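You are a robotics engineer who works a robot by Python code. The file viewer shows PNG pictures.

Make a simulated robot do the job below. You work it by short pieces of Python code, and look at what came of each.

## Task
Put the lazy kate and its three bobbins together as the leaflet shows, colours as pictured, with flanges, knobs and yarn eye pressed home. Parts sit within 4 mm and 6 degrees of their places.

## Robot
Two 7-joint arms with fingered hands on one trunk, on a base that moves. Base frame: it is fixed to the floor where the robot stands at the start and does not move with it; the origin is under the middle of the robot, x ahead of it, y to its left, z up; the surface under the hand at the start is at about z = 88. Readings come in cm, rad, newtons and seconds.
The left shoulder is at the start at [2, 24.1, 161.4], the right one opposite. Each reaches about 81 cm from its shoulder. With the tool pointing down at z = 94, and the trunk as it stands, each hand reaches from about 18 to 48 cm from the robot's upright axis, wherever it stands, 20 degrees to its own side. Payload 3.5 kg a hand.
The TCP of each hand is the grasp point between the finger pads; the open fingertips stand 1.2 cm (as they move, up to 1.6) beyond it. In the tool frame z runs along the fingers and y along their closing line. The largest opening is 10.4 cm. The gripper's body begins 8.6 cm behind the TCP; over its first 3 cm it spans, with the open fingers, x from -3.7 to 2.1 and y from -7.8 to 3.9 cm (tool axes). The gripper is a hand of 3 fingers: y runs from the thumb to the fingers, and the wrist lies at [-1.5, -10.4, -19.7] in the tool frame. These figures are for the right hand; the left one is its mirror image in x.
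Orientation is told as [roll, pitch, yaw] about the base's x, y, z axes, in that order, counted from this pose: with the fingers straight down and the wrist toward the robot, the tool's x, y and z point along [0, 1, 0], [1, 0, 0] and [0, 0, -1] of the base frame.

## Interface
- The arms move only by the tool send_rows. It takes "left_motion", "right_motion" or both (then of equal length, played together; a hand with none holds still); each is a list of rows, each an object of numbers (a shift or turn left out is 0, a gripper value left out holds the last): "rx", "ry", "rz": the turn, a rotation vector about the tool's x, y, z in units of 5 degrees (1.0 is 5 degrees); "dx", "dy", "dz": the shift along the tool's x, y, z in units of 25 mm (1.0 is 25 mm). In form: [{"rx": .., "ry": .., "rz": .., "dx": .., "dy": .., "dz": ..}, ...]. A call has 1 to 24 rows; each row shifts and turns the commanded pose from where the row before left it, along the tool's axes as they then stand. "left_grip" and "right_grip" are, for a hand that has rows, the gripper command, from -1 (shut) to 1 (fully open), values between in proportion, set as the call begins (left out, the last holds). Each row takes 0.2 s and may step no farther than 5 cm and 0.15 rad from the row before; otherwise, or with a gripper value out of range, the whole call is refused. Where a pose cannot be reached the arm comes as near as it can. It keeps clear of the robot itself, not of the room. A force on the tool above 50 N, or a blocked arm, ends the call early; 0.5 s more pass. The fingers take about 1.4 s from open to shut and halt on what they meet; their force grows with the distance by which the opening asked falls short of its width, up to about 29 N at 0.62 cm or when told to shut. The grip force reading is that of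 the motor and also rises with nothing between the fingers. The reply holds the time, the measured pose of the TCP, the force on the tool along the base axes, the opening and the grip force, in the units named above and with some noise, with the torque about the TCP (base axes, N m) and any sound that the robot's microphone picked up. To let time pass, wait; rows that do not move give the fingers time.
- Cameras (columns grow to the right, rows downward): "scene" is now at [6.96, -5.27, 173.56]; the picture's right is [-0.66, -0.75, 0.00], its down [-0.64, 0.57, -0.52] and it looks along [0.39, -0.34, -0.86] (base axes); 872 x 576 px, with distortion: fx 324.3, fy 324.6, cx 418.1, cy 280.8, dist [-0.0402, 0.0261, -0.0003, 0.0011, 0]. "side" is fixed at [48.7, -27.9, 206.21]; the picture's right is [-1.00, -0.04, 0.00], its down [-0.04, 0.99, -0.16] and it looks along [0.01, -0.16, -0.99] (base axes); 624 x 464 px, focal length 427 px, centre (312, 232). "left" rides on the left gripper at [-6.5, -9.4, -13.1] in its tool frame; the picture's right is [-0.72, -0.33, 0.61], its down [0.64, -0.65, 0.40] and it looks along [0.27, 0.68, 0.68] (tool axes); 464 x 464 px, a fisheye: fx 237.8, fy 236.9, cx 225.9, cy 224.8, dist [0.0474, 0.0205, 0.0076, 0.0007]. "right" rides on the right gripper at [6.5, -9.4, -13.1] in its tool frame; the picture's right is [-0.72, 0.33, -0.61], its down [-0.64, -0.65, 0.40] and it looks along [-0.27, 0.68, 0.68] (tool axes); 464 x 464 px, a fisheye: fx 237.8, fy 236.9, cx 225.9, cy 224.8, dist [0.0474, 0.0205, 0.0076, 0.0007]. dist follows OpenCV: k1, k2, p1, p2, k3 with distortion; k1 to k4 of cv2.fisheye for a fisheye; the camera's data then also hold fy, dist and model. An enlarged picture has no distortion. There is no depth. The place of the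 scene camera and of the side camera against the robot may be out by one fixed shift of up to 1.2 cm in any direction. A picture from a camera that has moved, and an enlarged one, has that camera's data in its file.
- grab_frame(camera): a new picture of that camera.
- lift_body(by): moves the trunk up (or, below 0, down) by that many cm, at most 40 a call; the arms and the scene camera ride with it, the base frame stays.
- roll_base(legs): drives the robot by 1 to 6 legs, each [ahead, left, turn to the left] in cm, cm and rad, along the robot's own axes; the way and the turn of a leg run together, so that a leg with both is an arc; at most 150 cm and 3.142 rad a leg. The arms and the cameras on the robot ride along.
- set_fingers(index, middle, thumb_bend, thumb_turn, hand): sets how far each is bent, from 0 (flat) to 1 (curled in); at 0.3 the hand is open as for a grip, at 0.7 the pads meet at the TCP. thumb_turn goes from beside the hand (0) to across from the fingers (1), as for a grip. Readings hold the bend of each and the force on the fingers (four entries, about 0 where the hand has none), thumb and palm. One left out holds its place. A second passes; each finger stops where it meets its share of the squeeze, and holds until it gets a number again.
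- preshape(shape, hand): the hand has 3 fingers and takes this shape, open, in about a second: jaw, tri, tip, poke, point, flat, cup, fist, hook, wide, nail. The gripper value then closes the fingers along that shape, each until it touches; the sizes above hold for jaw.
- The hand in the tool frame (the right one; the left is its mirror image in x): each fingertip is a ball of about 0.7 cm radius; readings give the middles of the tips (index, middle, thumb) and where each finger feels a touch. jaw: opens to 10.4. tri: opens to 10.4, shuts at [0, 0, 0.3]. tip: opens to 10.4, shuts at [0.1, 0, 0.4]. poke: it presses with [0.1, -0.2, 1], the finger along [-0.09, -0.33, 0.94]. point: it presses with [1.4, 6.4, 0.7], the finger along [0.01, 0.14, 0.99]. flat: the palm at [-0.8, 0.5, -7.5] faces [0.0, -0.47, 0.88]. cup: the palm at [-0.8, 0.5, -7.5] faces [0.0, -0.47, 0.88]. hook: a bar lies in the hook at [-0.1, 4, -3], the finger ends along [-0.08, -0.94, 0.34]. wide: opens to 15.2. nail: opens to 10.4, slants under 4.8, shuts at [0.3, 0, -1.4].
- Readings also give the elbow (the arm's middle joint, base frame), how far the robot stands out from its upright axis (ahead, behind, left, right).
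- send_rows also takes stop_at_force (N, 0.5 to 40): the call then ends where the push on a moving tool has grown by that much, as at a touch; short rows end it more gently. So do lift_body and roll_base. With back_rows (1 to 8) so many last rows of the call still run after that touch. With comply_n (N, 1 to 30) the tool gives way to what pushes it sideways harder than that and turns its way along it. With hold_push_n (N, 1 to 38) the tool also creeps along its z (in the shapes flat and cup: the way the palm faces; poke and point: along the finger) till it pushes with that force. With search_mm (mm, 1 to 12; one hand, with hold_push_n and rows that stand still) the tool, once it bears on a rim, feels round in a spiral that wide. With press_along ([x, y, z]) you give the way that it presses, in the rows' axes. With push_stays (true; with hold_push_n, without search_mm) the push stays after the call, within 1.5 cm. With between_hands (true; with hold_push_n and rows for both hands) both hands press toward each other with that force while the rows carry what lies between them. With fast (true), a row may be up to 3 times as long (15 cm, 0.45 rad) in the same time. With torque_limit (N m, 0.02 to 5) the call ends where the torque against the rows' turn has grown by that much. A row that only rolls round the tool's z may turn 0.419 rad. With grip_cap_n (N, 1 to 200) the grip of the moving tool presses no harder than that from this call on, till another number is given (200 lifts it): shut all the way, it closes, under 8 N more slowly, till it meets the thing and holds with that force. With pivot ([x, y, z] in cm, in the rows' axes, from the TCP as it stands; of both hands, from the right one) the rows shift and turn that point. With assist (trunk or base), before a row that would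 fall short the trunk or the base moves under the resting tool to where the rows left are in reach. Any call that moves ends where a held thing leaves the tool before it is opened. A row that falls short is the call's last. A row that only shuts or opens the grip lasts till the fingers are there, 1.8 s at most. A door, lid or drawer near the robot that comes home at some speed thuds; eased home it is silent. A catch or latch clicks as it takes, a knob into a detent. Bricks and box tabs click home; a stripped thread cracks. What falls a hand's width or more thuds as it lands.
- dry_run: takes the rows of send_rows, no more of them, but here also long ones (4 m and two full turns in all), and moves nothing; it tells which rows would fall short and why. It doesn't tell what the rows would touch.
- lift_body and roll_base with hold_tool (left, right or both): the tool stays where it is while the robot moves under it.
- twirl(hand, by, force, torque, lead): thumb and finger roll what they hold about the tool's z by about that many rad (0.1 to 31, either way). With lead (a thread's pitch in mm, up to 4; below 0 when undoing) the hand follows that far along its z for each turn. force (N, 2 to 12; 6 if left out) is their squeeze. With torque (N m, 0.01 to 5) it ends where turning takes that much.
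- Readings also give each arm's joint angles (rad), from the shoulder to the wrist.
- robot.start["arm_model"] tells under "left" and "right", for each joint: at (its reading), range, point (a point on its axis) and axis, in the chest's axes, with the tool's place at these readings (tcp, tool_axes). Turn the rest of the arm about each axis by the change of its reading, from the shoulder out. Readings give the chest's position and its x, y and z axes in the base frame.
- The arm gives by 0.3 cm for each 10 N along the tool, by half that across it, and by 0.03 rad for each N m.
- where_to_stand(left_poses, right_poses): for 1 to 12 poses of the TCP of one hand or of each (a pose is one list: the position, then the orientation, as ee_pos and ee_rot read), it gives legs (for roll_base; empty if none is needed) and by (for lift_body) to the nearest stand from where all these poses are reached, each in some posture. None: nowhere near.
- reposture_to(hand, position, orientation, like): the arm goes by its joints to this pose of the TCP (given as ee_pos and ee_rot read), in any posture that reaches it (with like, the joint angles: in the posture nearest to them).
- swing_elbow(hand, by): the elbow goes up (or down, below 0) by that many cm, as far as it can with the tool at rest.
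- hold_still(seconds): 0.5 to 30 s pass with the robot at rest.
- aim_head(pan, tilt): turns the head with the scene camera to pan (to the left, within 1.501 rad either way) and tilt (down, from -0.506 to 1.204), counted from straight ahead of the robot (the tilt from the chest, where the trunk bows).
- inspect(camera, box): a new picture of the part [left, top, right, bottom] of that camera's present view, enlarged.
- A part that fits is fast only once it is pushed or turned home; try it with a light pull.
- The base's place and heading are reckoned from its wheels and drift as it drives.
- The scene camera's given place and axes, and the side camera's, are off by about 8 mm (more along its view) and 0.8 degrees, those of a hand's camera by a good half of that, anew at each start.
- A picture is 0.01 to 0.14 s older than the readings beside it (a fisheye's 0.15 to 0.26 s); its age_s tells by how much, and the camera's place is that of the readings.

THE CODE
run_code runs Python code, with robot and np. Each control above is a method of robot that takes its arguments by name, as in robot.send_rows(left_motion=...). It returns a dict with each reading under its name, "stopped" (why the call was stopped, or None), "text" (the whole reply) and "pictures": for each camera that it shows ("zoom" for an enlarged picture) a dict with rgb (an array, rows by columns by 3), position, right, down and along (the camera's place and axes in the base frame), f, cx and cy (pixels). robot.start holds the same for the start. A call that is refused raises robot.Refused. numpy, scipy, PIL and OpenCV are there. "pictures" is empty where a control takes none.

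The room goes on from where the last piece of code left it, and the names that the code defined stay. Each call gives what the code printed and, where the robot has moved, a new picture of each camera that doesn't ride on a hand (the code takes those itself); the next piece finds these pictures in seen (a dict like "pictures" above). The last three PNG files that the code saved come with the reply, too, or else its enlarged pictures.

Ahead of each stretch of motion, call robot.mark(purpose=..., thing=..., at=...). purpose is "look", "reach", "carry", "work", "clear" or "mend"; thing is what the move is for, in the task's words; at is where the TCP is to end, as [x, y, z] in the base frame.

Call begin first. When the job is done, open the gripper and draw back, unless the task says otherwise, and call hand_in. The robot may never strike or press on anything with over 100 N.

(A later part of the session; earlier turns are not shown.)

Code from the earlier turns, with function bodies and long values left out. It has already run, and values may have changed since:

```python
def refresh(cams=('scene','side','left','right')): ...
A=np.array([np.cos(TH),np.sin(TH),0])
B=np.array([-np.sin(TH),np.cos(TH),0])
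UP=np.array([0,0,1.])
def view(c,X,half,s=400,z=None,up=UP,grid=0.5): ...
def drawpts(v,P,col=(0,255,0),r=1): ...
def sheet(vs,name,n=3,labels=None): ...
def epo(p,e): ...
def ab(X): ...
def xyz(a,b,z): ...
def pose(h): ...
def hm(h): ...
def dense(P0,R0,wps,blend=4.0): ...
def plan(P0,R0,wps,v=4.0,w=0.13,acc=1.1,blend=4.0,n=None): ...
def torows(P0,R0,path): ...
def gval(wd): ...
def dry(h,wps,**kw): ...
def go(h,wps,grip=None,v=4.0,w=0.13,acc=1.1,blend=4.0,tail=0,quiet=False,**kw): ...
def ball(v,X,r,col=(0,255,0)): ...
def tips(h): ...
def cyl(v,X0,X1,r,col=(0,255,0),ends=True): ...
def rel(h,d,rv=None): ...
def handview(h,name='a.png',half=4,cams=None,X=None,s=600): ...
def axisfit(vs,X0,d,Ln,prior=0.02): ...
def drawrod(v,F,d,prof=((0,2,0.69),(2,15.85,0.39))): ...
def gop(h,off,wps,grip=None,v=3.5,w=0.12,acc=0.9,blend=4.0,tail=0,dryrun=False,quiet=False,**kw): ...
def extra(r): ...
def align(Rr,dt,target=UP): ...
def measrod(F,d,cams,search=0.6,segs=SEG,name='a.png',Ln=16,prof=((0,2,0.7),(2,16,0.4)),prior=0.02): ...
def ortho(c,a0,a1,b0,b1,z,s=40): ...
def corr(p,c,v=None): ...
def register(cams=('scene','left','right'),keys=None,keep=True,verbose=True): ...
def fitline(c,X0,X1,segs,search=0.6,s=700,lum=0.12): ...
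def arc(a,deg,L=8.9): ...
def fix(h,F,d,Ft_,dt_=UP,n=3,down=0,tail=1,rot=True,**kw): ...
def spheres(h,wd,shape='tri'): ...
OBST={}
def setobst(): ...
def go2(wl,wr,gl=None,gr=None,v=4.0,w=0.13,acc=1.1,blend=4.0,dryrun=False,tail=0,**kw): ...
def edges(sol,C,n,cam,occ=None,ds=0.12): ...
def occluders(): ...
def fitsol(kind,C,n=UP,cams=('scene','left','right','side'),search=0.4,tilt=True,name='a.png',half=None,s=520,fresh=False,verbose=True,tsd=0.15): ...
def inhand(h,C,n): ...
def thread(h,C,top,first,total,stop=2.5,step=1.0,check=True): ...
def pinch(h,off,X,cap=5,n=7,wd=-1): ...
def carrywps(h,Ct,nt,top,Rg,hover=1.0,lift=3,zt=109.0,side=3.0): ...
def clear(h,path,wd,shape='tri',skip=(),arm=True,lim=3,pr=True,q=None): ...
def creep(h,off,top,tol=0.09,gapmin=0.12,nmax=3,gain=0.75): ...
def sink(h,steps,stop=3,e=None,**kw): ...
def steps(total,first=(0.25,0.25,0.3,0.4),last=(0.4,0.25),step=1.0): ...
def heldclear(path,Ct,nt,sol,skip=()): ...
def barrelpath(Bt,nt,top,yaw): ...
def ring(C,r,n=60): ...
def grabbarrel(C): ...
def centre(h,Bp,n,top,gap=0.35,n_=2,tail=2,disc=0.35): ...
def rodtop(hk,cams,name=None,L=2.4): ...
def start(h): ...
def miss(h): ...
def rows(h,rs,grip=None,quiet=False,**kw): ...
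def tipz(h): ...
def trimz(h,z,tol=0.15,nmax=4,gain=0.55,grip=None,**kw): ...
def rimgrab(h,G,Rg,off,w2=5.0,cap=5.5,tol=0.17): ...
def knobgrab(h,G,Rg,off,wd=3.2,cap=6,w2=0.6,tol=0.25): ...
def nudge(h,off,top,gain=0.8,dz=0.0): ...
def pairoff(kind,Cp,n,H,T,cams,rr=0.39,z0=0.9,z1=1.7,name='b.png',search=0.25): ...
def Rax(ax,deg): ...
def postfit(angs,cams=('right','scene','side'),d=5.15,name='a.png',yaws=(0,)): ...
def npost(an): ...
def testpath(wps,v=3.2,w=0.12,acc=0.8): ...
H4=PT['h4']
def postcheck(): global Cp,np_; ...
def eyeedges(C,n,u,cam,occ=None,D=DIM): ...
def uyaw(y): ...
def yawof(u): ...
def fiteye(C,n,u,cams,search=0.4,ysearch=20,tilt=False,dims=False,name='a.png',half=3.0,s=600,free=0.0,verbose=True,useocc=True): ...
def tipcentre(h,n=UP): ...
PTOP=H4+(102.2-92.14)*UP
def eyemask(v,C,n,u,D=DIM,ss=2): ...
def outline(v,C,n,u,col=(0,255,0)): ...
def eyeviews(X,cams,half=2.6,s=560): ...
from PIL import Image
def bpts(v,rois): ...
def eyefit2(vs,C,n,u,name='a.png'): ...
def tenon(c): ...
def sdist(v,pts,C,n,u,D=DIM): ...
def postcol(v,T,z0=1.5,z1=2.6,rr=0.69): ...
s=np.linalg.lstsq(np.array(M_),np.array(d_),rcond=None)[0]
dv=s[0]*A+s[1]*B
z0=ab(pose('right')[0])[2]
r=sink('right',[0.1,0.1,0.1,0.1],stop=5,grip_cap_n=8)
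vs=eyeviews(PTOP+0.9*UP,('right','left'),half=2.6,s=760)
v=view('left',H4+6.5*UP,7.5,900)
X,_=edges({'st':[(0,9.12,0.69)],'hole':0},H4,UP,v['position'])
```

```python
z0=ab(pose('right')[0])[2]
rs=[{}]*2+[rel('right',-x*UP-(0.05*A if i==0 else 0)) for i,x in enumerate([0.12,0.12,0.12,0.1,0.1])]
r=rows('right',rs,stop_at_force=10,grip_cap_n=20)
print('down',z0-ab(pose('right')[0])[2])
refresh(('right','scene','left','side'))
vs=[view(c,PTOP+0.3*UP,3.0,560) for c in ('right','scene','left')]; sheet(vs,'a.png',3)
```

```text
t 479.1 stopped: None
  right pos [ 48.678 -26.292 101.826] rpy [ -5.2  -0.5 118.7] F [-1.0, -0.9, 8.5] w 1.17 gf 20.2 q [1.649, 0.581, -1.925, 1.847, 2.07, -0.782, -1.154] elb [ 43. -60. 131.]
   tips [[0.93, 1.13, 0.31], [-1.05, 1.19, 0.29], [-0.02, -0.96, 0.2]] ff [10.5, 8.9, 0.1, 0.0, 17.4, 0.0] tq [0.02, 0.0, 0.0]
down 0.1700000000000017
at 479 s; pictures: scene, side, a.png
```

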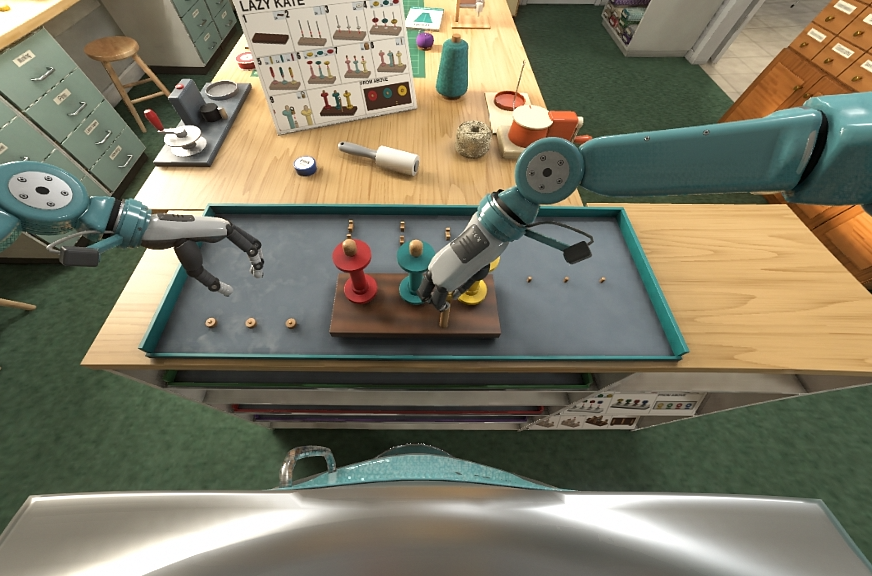

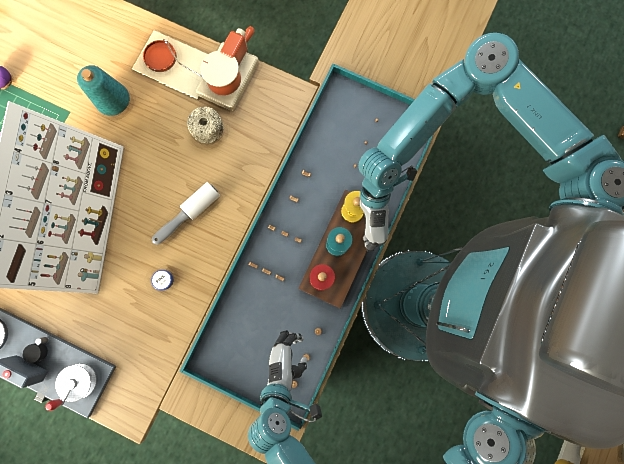

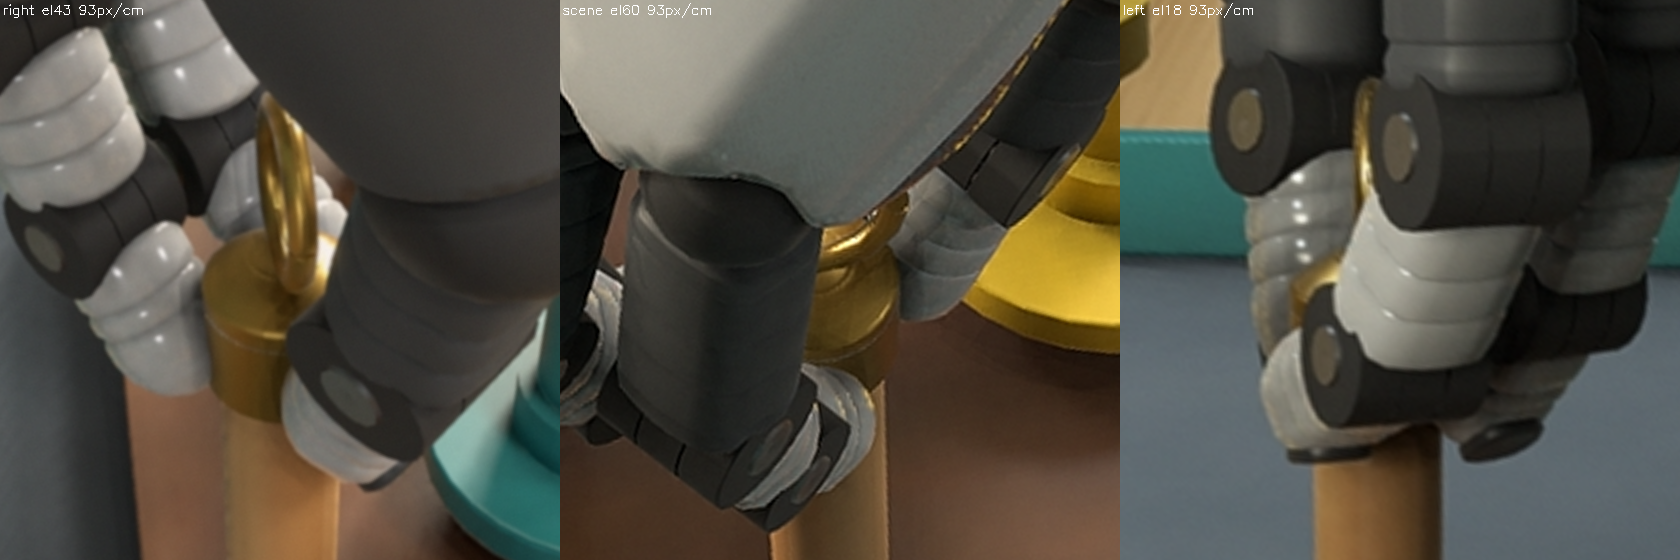

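```python
print(r['text'])
g=robot.grab_frame(camera='left'); print(g['text'][:1500])
vs=eyeviews(PTOP+0.9*UP,('right','left'),half=2.6,s=760)
for v in vs: outline(v,xyz(48.6 if v['cam']=='right' else 48.74,-26.13,101.22),UP,uyaw(4))
sheet(vs,'a.png',2)
```

```text
t: 479.1
left_ee_pos: [50.69, -14.53, 100.37]
left_ee_rot: [-0.438, 0.0, -1.193]
left_wrist_force: [0.2, 0.1, 0.9]
left_ft_torque: [-0.03, 0.04, -0.01]
left_gripper_width: 3.56
left_gripper_force: 0.0
left_shape: tri
left_bend: [0.56, 0.56, 0.56, 1.0]
left_finger forces: [0.0, 0.1, 0.0, 0.0, 0.0, 0.0]
left_fingertips: [[-0.76, 2.5, 0.46], [0.91, 2.52, 0.31], [0.05, -2.6, 0.25]]
left_joint angles: [0.932, 1.269, -1.159, 1.74, 2.04, -0.92, -0.501]
left_elbow: [36.24, 17.42, 124.25]
right_ee_pos: [34.55, -43.64, 101.28]
right_ee_rot: [-0.091, -0.009, 1.67]
right_wrist_force: [-1.0, -0.9, 8.5]
right_ft_torque: [0.02, 0.0, 0.0]
right_gripper_width: 1.17
right_gripper_force: 20.2
right_shape: tri
right_bend: [0.68, 0.68, 0.67, 1.0]
right_finger forces: [10.5, 8.9, 0.1, 0.0, 17.4, 0.0]
right_fingertips: [[0.93, 1.13, 0.31], [-1.05, 1.19, 0.29], [-0.02, -0.96, 0.2]]
right_touch: [[0.53, 0.79, 0.28], [-0.79, 0.9, 0.23], [0.06, -0.59, 0.26]]
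right_joint angles: [1.649, 0.581, -1.925, 1.847, 2.07, -0.782, -1.154]
right_elbow: [16.42, -72.31, 130.52]
right joints allow a turn about the tool's z of: [0.349, -2.618]
trunk travel left (down, up): [-40.4, 35.0]
robot x, y, heading: [3.2, -25.1, -0.405]
stands out: [46.8, 24.0, 58.7, 45.2]
chest position: [4.96, -26.01, 130.91]
chest axes: [[0.9181, -0.3919, -0.0591], [0.3926, 0.9197, 0.0], [0.0544, -0.0232, 0.9983]]
head pan, tilt: [0.0, 1.0]
taken
at 479 s; pictures: a.png
```

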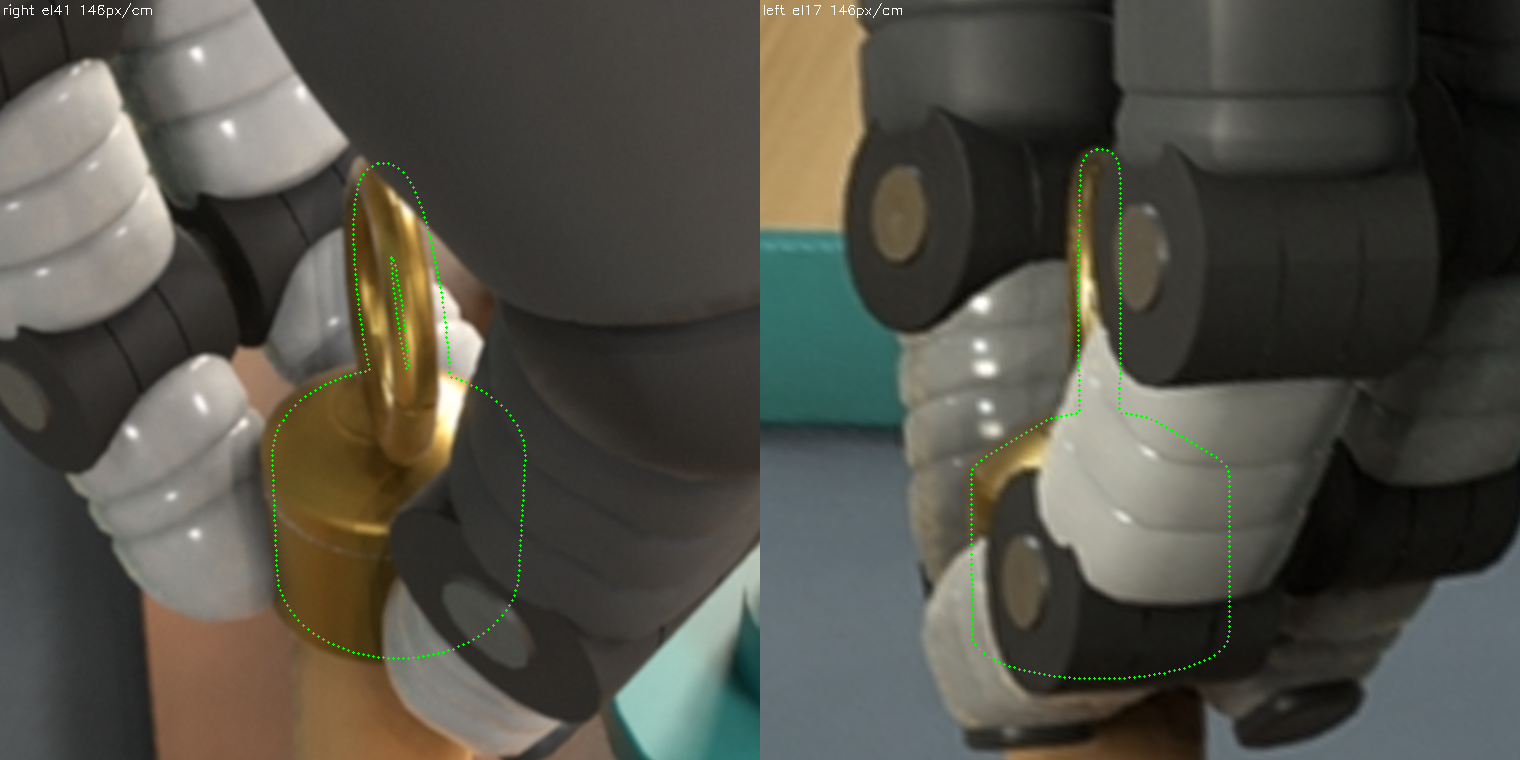

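```python
z0=ab(pose('right')[0])[2]
rs=[rel('right',-x*UP) for x in [0.1,0.1,0.1,0.08,0.08]]
r=rows('right',rs,stop_at_force=8,grip_cap_n=28)
print('down',z0-ab(pose('right')[0])[2], r.get('right_touch'))
refresh(('right','scene','left','side'))
vs=[view(c,PTOP+0.3*UP,3.0,560) for c in ('right','scene','left')]; sheet(vs,'a.png',3)
```

```text
>> heard: snap
t 480.5 stopped: None
  right pos [ 48.704 -26.303 101.636] rpy [ -5.3  -0.4 118.7] F [-1.5, -0.5, 14.0] w 1.14 gf 25.5 q [1.646, 0.579, -1.927, 1.848, 2.059, -0.777, -1.147] elb [ 43. -60. 131.]
   tips [[0.93, 1.13, 0.31], [-1.04, 1.08, 0.23], [-0.02, -0.96, 0.2]] ff [14.8, 14.5, 0.0, 0.0, 23.7, 0.1] tq [0.04, -0.01, 0.03]
down 0.18999999999999773 [[0.62, 0.78, 0.29], [-0.66, 0.88, 0.24], [0.02, -0.4, 0.2]]
at 481 s; pictures: scene, side, a.png
```

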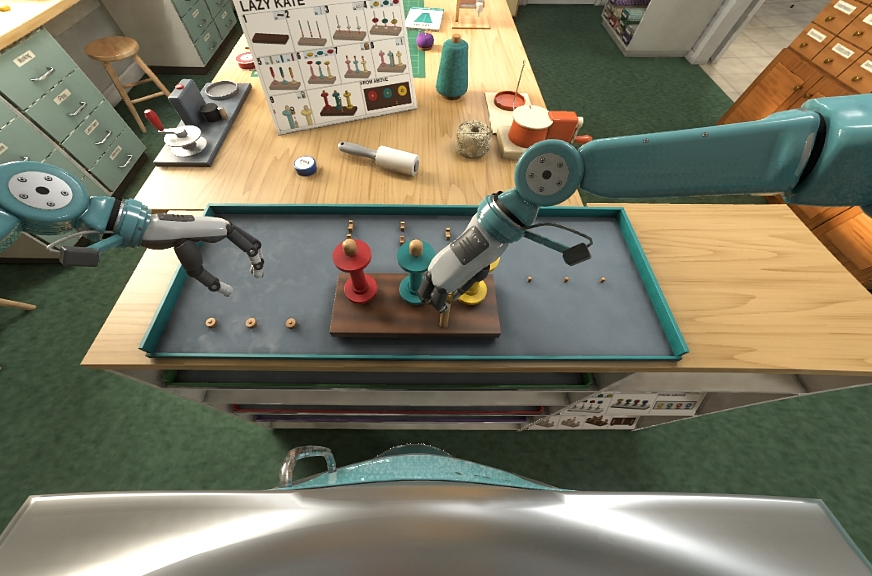

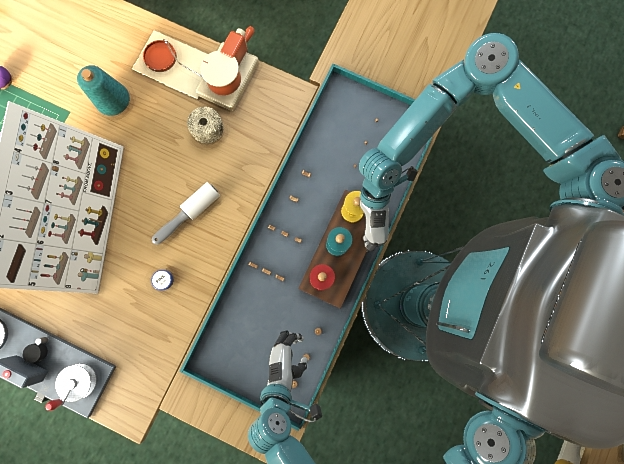

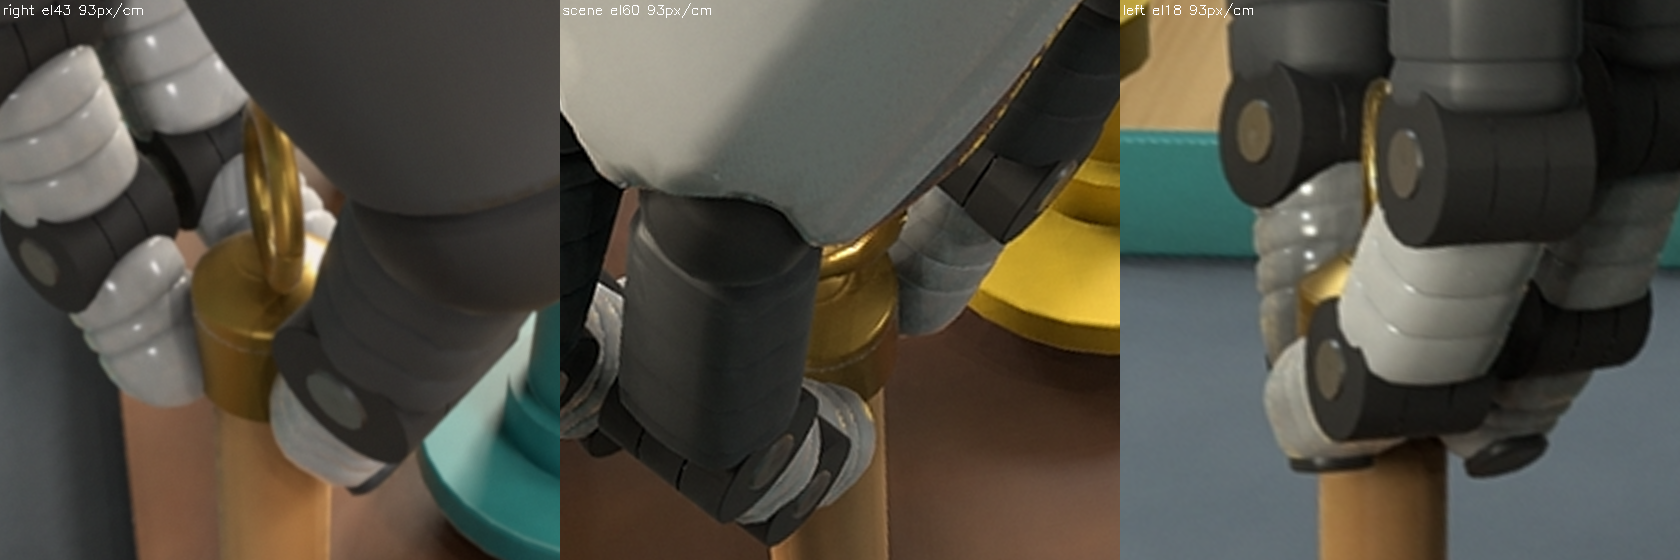

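```python
vs=eyeviews(xyz(48.55,-26.13,101.2+1.9),('right','left'),half=2.2,s=660)
Image.fromarray(np.vstack([np.hstack([v['rgb'] for v in vs]),np.hstack([np.repeat((v['y']/0.8*255).astype(np.uint8)[...,None],3,2) for v in vs])])).save('a.png')
import linecache
ks=[k for k in linecache.cache if k.startswith('code') or k.startswith('<code')]; print(len(ks),ks[:3],ks[-3:])
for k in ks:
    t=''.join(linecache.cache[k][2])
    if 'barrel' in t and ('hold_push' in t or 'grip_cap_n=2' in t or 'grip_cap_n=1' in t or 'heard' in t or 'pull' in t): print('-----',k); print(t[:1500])
```

```text
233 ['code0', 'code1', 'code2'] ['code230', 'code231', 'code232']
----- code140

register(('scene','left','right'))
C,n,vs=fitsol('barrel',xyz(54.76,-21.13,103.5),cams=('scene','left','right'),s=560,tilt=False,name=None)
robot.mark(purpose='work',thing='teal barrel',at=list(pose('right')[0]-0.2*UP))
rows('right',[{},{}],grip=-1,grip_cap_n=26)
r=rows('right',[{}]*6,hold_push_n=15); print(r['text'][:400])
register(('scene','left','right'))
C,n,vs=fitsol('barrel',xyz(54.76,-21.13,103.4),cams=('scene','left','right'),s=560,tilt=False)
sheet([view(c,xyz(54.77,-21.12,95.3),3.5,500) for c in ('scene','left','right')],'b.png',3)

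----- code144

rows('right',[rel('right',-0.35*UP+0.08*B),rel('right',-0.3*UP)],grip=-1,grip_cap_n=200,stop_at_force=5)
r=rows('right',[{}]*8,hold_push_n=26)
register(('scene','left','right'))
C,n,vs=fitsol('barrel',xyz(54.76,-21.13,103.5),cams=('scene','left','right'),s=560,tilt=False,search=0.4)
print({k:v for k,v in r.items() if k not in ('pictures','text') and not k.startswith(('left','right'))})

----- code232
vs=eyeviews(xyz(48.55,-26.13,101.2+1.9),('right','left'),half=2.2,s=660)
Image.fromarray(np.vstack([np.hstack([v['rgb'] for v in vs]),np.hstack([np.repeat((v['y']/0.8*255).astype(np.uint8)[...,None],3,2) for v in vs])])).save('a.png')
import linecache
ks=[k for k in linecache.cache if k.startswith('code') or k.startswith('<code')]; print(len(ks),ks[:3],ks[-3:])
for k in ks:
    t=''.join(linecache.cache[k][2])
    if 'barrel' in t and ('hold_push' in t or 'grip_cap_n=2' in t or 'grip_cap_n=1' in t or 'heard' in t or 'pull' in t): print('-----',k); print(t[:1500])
at 481 s; pictures: a.png
```

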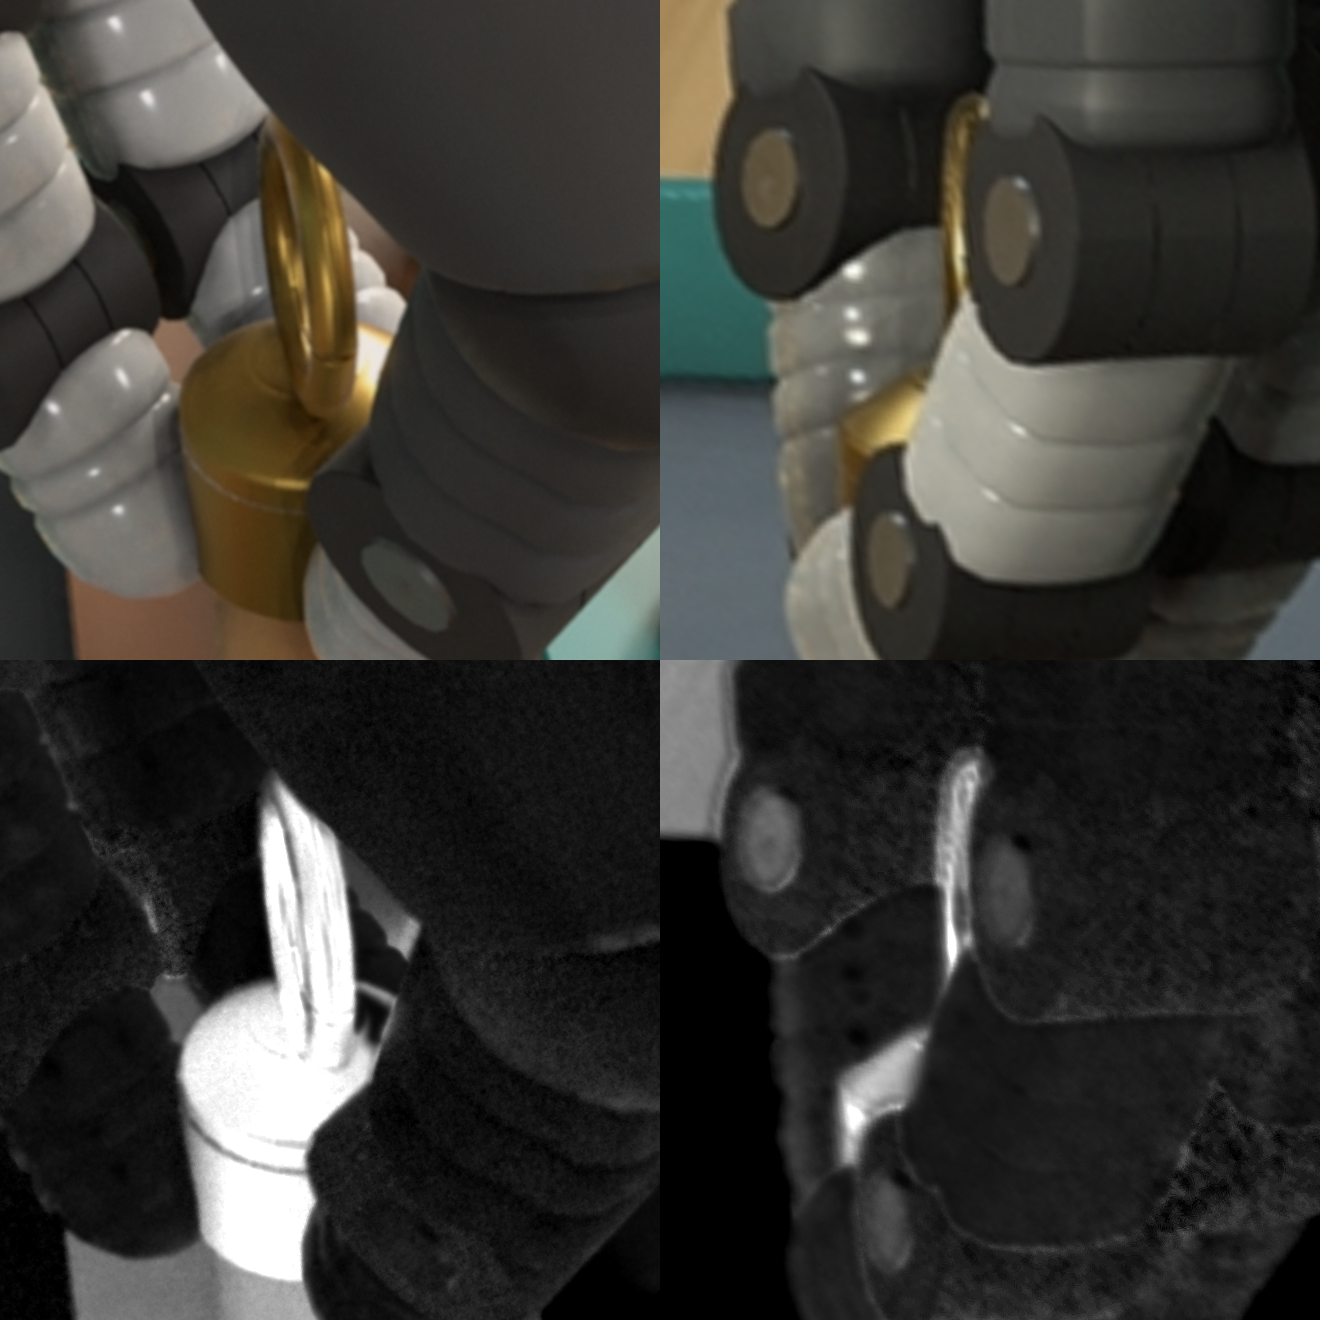

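```python
vs[0]['solid']=vs[1]['solid']=True
vs[0]['pts']=bpts(vs[0],[(252,130,285,315,0.45),(338,195,362,320,0.5),(175,322,270,450,0.5),(190,545,300,625,0.62)])
vs[1]['pts']=bpts(vs[1],[(272,90,290,300,0.35),(290,85,318,100,0.35),(175,425,187,500,0.4),(190,368,262,415,0.45)])
res=eyefit2(vs,xyz(48.55,-26.13,101.2),UP,uyaw(2))
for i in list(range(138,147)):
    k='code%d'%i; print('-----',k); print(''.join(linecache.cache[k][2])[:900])
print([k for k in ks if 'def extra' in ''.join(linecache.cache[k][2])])
import re
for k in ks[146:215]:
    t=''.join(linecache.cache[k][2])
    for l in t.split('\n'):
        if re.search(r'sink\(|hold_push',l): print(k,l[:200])
```

```text
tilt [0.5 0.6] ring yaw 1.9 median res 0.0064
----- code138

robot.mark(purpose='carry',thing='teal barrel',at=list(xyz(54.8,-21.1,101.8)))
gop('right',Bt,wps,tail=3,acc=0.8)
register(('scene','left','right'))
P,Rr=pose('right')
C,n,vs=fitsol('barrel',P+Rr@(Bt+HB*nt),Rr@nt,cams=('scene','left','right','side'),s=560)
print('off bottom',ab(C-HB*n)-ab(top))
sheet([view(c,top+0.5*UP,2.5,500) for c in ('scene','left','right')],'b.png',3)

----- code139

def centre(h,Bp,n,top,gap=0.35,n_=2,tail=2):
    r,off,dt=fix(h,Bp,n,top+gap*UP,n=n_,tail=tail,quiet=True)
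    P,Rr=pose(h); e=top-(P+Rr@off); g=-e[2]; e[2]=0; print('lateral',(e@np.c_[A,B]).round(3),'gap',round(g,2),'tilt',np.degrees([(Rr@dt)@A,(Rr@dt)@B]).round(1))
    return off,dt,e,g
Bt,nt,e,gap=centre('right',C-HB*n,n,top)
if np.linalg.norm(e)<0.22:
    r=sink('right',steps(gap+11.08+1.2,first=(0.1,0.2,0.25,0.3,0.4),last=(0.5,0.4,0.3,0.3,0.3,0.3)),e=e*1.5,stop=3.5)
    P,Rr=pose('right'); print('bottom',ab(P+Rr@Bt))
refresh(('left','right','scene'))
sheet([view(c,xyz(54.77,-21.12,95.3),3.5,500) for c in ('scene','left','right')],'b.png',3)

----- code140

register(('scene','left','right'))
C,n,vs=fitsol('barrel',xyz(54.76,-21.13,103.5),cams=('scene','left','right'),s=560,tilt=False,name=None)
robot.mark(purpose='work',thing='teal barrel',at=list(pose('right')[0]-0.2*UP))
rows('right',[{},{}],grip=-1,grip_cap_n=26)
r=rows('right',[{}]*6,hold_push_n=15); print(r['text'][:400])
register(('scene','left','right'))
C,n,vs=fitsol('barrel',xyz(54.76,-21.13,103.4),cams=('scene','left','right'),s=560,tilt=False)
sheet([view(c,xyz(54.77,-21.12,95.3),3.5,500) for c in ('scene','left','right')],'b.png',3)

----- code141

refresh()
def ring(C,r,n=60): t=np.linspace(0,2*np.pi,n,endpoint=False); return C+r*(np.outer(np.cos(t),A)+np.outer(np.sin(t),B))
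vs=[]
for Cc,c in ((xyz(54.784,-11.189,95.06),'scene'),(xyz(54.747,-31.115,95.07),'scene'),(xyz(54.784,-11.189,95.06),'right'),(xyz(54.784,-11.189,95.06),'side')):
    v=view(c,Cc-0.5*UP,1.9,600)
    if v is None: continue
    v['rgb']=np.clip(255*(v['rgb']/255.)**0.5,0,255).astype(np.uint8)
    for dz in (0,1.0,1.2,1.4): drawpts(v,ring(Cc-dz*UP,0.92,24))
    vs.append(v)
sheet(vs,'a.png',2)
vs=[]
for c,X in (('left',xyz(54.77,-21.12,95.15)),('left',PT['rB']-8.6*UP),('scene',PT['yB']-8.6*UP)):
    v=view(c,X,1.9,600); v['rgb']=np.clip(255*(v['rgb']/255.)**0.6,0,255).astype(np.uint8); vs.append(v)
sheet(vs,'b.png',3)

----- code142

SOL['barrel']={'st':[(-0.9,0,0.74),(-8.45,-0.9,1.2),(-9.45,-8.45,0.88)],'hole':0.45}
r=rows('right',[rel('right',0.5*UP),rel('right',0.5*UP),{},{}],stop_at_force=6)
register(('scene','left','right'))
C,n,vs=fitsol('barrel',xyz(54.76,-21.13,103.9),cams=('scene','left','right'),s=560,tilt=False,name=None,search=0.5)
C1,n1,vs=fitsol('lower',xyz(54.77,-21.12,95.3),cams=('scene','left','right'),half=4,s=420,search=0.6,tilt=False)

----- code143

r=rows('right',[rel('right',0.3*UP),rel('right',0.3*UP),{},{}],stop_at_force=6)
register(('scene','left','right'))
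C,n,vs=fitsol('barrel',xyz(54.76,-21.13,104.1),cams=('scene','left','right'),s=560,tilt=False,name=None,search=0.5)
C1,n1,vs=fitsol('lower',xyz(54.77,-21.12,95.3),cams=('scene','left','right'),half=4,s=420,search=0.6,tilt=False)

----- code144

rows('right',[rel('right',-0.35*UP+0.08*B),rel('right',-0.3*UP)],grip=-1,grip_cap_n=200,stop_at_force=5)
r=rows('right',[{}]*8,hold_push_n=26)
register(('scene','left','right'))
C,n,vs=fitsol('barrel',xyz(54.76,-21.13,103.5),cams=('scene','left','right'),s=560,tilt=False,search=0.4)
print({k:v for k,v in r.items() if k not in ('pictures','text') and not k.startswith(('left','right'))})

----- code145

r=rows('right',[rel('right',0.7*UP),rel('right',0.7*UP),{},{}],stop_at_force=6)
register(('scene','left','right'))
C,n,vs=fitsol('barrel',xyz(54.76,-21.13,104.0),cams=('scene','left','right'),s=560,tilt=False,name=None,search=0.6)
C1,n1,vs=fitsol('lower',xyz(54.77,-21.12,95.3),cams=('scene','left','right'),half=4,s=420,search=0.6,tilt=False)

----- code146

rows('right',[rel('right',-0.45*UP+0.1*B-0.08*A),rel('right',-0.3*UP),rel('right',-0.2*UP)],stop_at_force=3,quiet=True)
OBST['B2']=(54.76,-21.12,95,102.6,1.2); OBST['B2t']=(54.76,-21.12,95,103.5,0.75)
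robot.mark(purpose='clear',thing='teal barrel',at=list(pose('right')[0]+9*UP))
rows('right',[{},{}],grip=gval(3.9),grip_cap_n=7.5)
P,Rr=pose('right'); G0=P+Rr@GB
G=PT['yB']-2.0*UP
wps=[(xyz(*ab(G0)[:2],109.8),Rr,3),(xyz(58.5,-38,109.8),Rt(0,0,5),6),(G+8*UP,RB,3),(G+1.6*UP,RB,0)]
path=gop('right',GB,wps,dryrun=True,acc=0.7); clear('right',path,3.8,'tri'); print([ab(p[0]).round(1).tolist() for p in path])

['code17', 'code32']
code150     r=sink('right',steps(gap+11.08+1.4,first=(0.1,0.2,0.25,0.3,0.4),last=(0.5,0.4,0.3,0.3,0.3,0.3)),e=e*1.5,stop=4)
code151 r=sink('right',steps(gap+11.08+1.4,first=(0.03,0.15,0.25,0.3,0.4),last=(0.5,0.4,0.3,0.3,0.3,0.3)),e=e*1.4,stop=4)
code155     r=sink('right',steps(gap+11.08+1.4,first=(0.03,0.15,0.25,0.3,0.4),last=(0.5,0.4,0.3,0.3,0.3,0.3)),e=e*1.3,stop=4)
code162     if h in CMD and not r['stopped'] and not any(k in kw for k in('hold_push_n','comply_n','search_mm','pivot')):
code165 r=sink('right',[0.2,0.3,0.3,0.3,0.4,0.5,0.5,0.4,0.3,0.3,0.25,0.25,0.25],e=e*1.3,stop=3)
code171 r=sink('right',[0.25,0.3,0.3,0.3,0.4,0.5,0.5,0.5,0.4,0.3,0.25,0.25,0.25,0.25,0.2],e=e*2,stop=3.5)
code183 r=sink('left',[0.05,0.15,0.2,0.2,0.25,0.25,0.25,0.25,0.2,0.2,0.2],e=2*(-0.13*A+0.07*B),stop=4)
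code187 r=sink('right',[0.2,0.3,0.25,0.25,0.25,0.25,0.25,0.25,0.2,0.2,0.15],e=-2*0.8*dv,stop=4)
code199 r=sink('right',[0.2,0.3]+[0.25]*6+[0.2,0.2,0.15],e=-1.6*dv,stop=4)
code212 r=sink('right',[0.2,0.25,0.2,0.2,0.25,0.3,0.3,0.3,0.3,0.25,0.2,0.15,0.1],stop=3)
at 481 s; pictures: a.png
```

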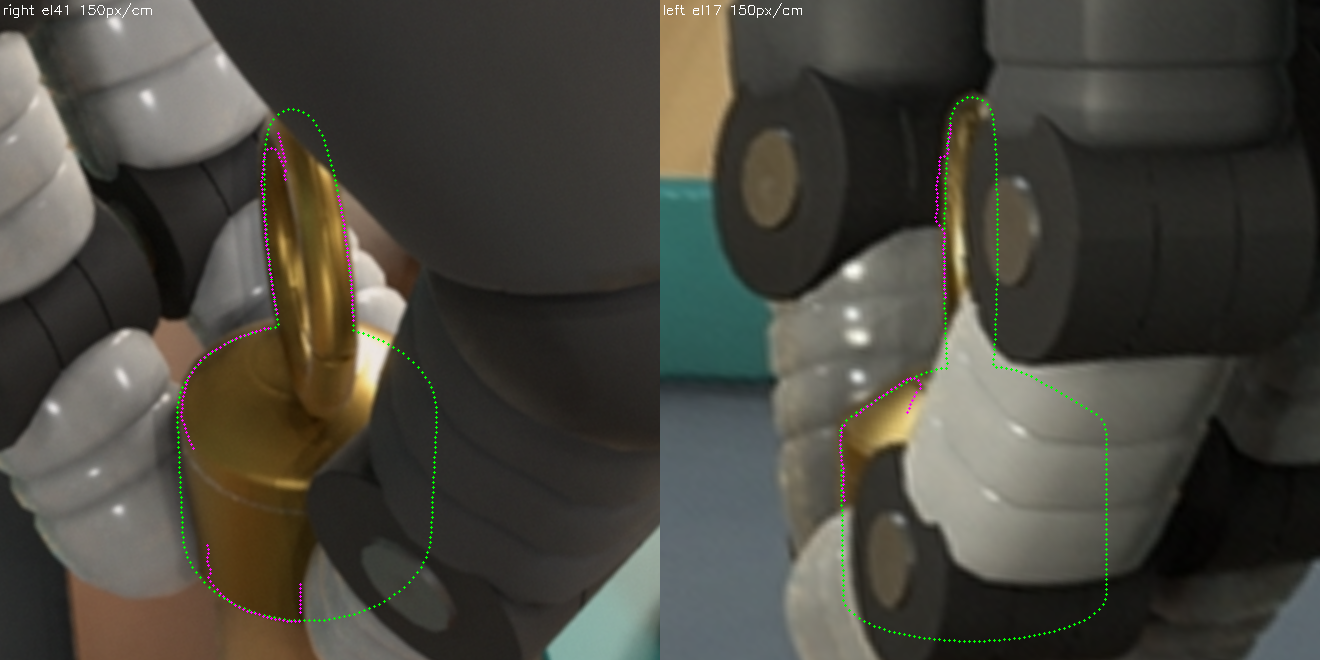

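```python
robot.mark(purpose='work',thing='yarn eye',at=(pose('right')[0]+0.4*UP).tolist())
r=rows('right',[rel('right',0.22*UP),rel('right',0.2*UP,-np.radians(0.8)*UP),rel('right',0*UP,-np.radians(1.2)*UP)],grip_cap_n=8)
P0,R0=pose('right'); OBST['eye']=(48.52,-26.13,101.2,102.6,0.9); OBST['ring']=(48.52,-26.13,102.6,104.7,0.95)
for wd in (2.6,2.9): clear('right',[(P0+z*UP-min(z,3)*0.06*A,R0) for z in np.arange(0,7,0.5)],wd)
refresh(('right','scene','left','side'))
vs=[view(c,PTOP+0.3*UP,3.0,560) for c in ('right','scene','left')]; sheet(vs,'a.png',3)
```

```text
t 481.6 stopped: None
  right pos [ 48.712 -26.245 101.686] rpy [ -5.3  -0.3 116.6] F [-0.4, -0.3, 8.4] w 1.16 gf 8.8 q [1.655, 0.586, -1.939, 1.868, 2.037, -0.745, -1.093] elb [ 43. -60. 131.]
   tips [[0.93, 1.13, 0.31], [-0.84, 1.17, 0.23], [0.01, -1.08, 0.28]] ff [7.3, 6.6, 0.0, 0.0, 8.6, 0.1] tq [-0.01, 0.02, 0.02]
clearance {'eye': (0.34, 0, 14), 'ring': (0.36, 3, 14), 'post': (0.49, 0, 14), 'U3': (0.55, 0, 33), 'K3': (2.04, 0, 35), 'rod3': (2.67, 0, 35), 'B3': (2.67, 0, 32), 'B3t': (2.88, 0, 33)} ik 0.0 [1.78, 0.62, -1.87, 1.93, 2.12, -0.84, -1.03]
clearance {'U3': (0.48, 0, 33), 'eye': (0.48, 0, 14), 'ring': (0.5, 3, 14), 'post': (0.63, 0, 14), 'K3': (2.0, 0, 35), 'B3': (2.58, 0, 32), 'rod3': (2.64, 0, 35), 'B3t': (2.81, 0, 33)} ik 0.0 [1.78, 0.62, -1.87, 1.93, 2.12, -0.84, -1.03]
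at 482 s; pictures: scene, side, a.png
```

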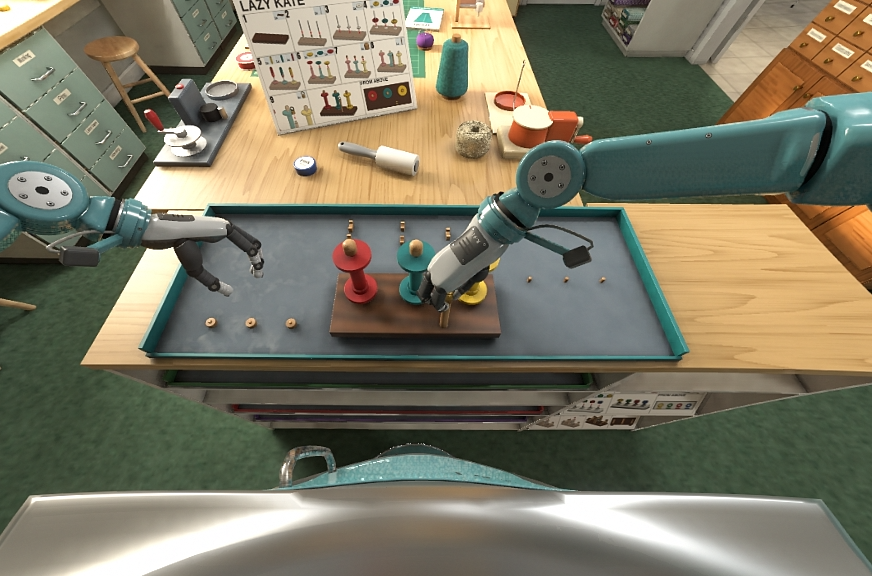

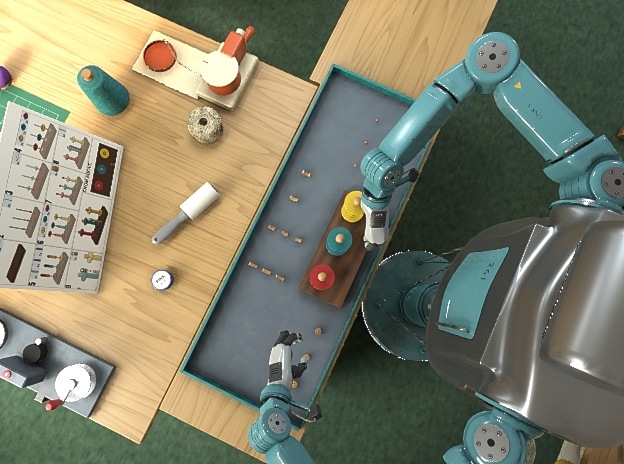

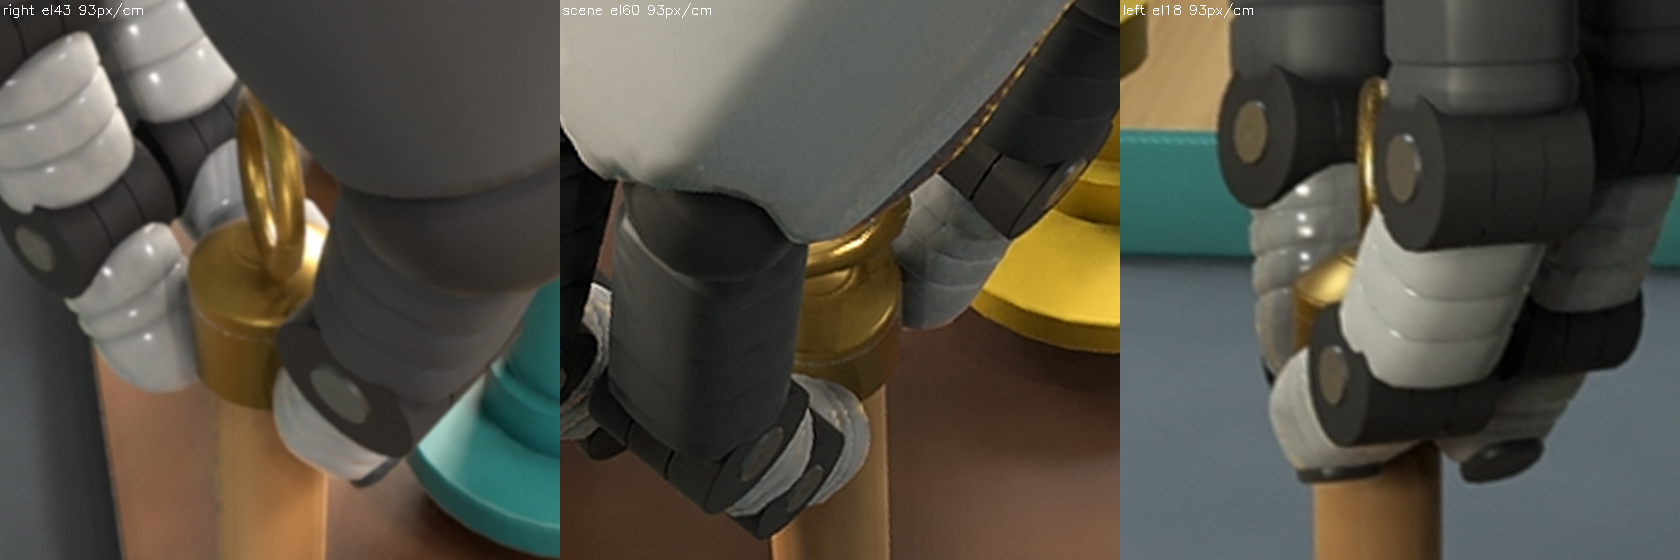

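```python
r=rows('right',[rel('right',0.22*UP),rel('right',0.16*UP),rel('right',0*UP,-np.radians(1.0)*UP),rel('right',0*UP,-np.radians(1.0)*UP)])
robot.mark(purpose='clear',thing='yarn eye',at=(pose('right')[0]+5*UP).tolist())
r=rows('right',[{}]*2,grip=gval(2.8))
refresh(('right','scene','left','side'))
vs=eyeviews(xyz(48.55,-26.13,101.2+1.9),('right','left'),half=2.2,s=660)
Image.fromarray(np.vstack([np.hstack([v['rgb'] for v in vs]),np.hstack([np.repeat((v['y']/0.8*255).astype(np.uint8)[...,None],3,2) for v in vs])])).save('a.png')
```

```text
t 482.7 stopped: None
  right pos [ 48.689 -26.396 101.816] rpy [ -5.3  -0.2 114.7] F [-0.3, -0.3, 1.0] w 1.14 gf 5.6 q [1.665, 0.599, -1.948, 1.888, 2.016, -0.726, -1.047] elb [ 43. -60. 131.]
   tips [[0.77, 1.26, 0.42], [-0.94, 1.28, 0.34], [0.02, -1.22, 0.32]] ff [4.8, 4.1, 0.1, 0.1, 3.8, 0.0] tq [0.03, 0.0, -0.03]
t 484.1 stopped: None
  right pos [ 48.676 -26.391 101.776] rpy [ -5.3  -0.2 114.7] F [-0.2, 0.1, -0.9] w 2.82 gf 0.1 q [1.665, 0.599, -1.948, 1.888, 2.016, -0.726, -1.047] elb [ 43. -60. 131.]
   tips [[0.9, 2.16, 0.34], [-0.86, 2.1, 0.38], [0.1, -2.14, 0.31]] ff [0.0, 0.0, 0.0, 0.0, 0.1, 0.0] tq [-0.03, 0.02, 0.01]
at 484 s; pictures: scene, side, a.png
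```

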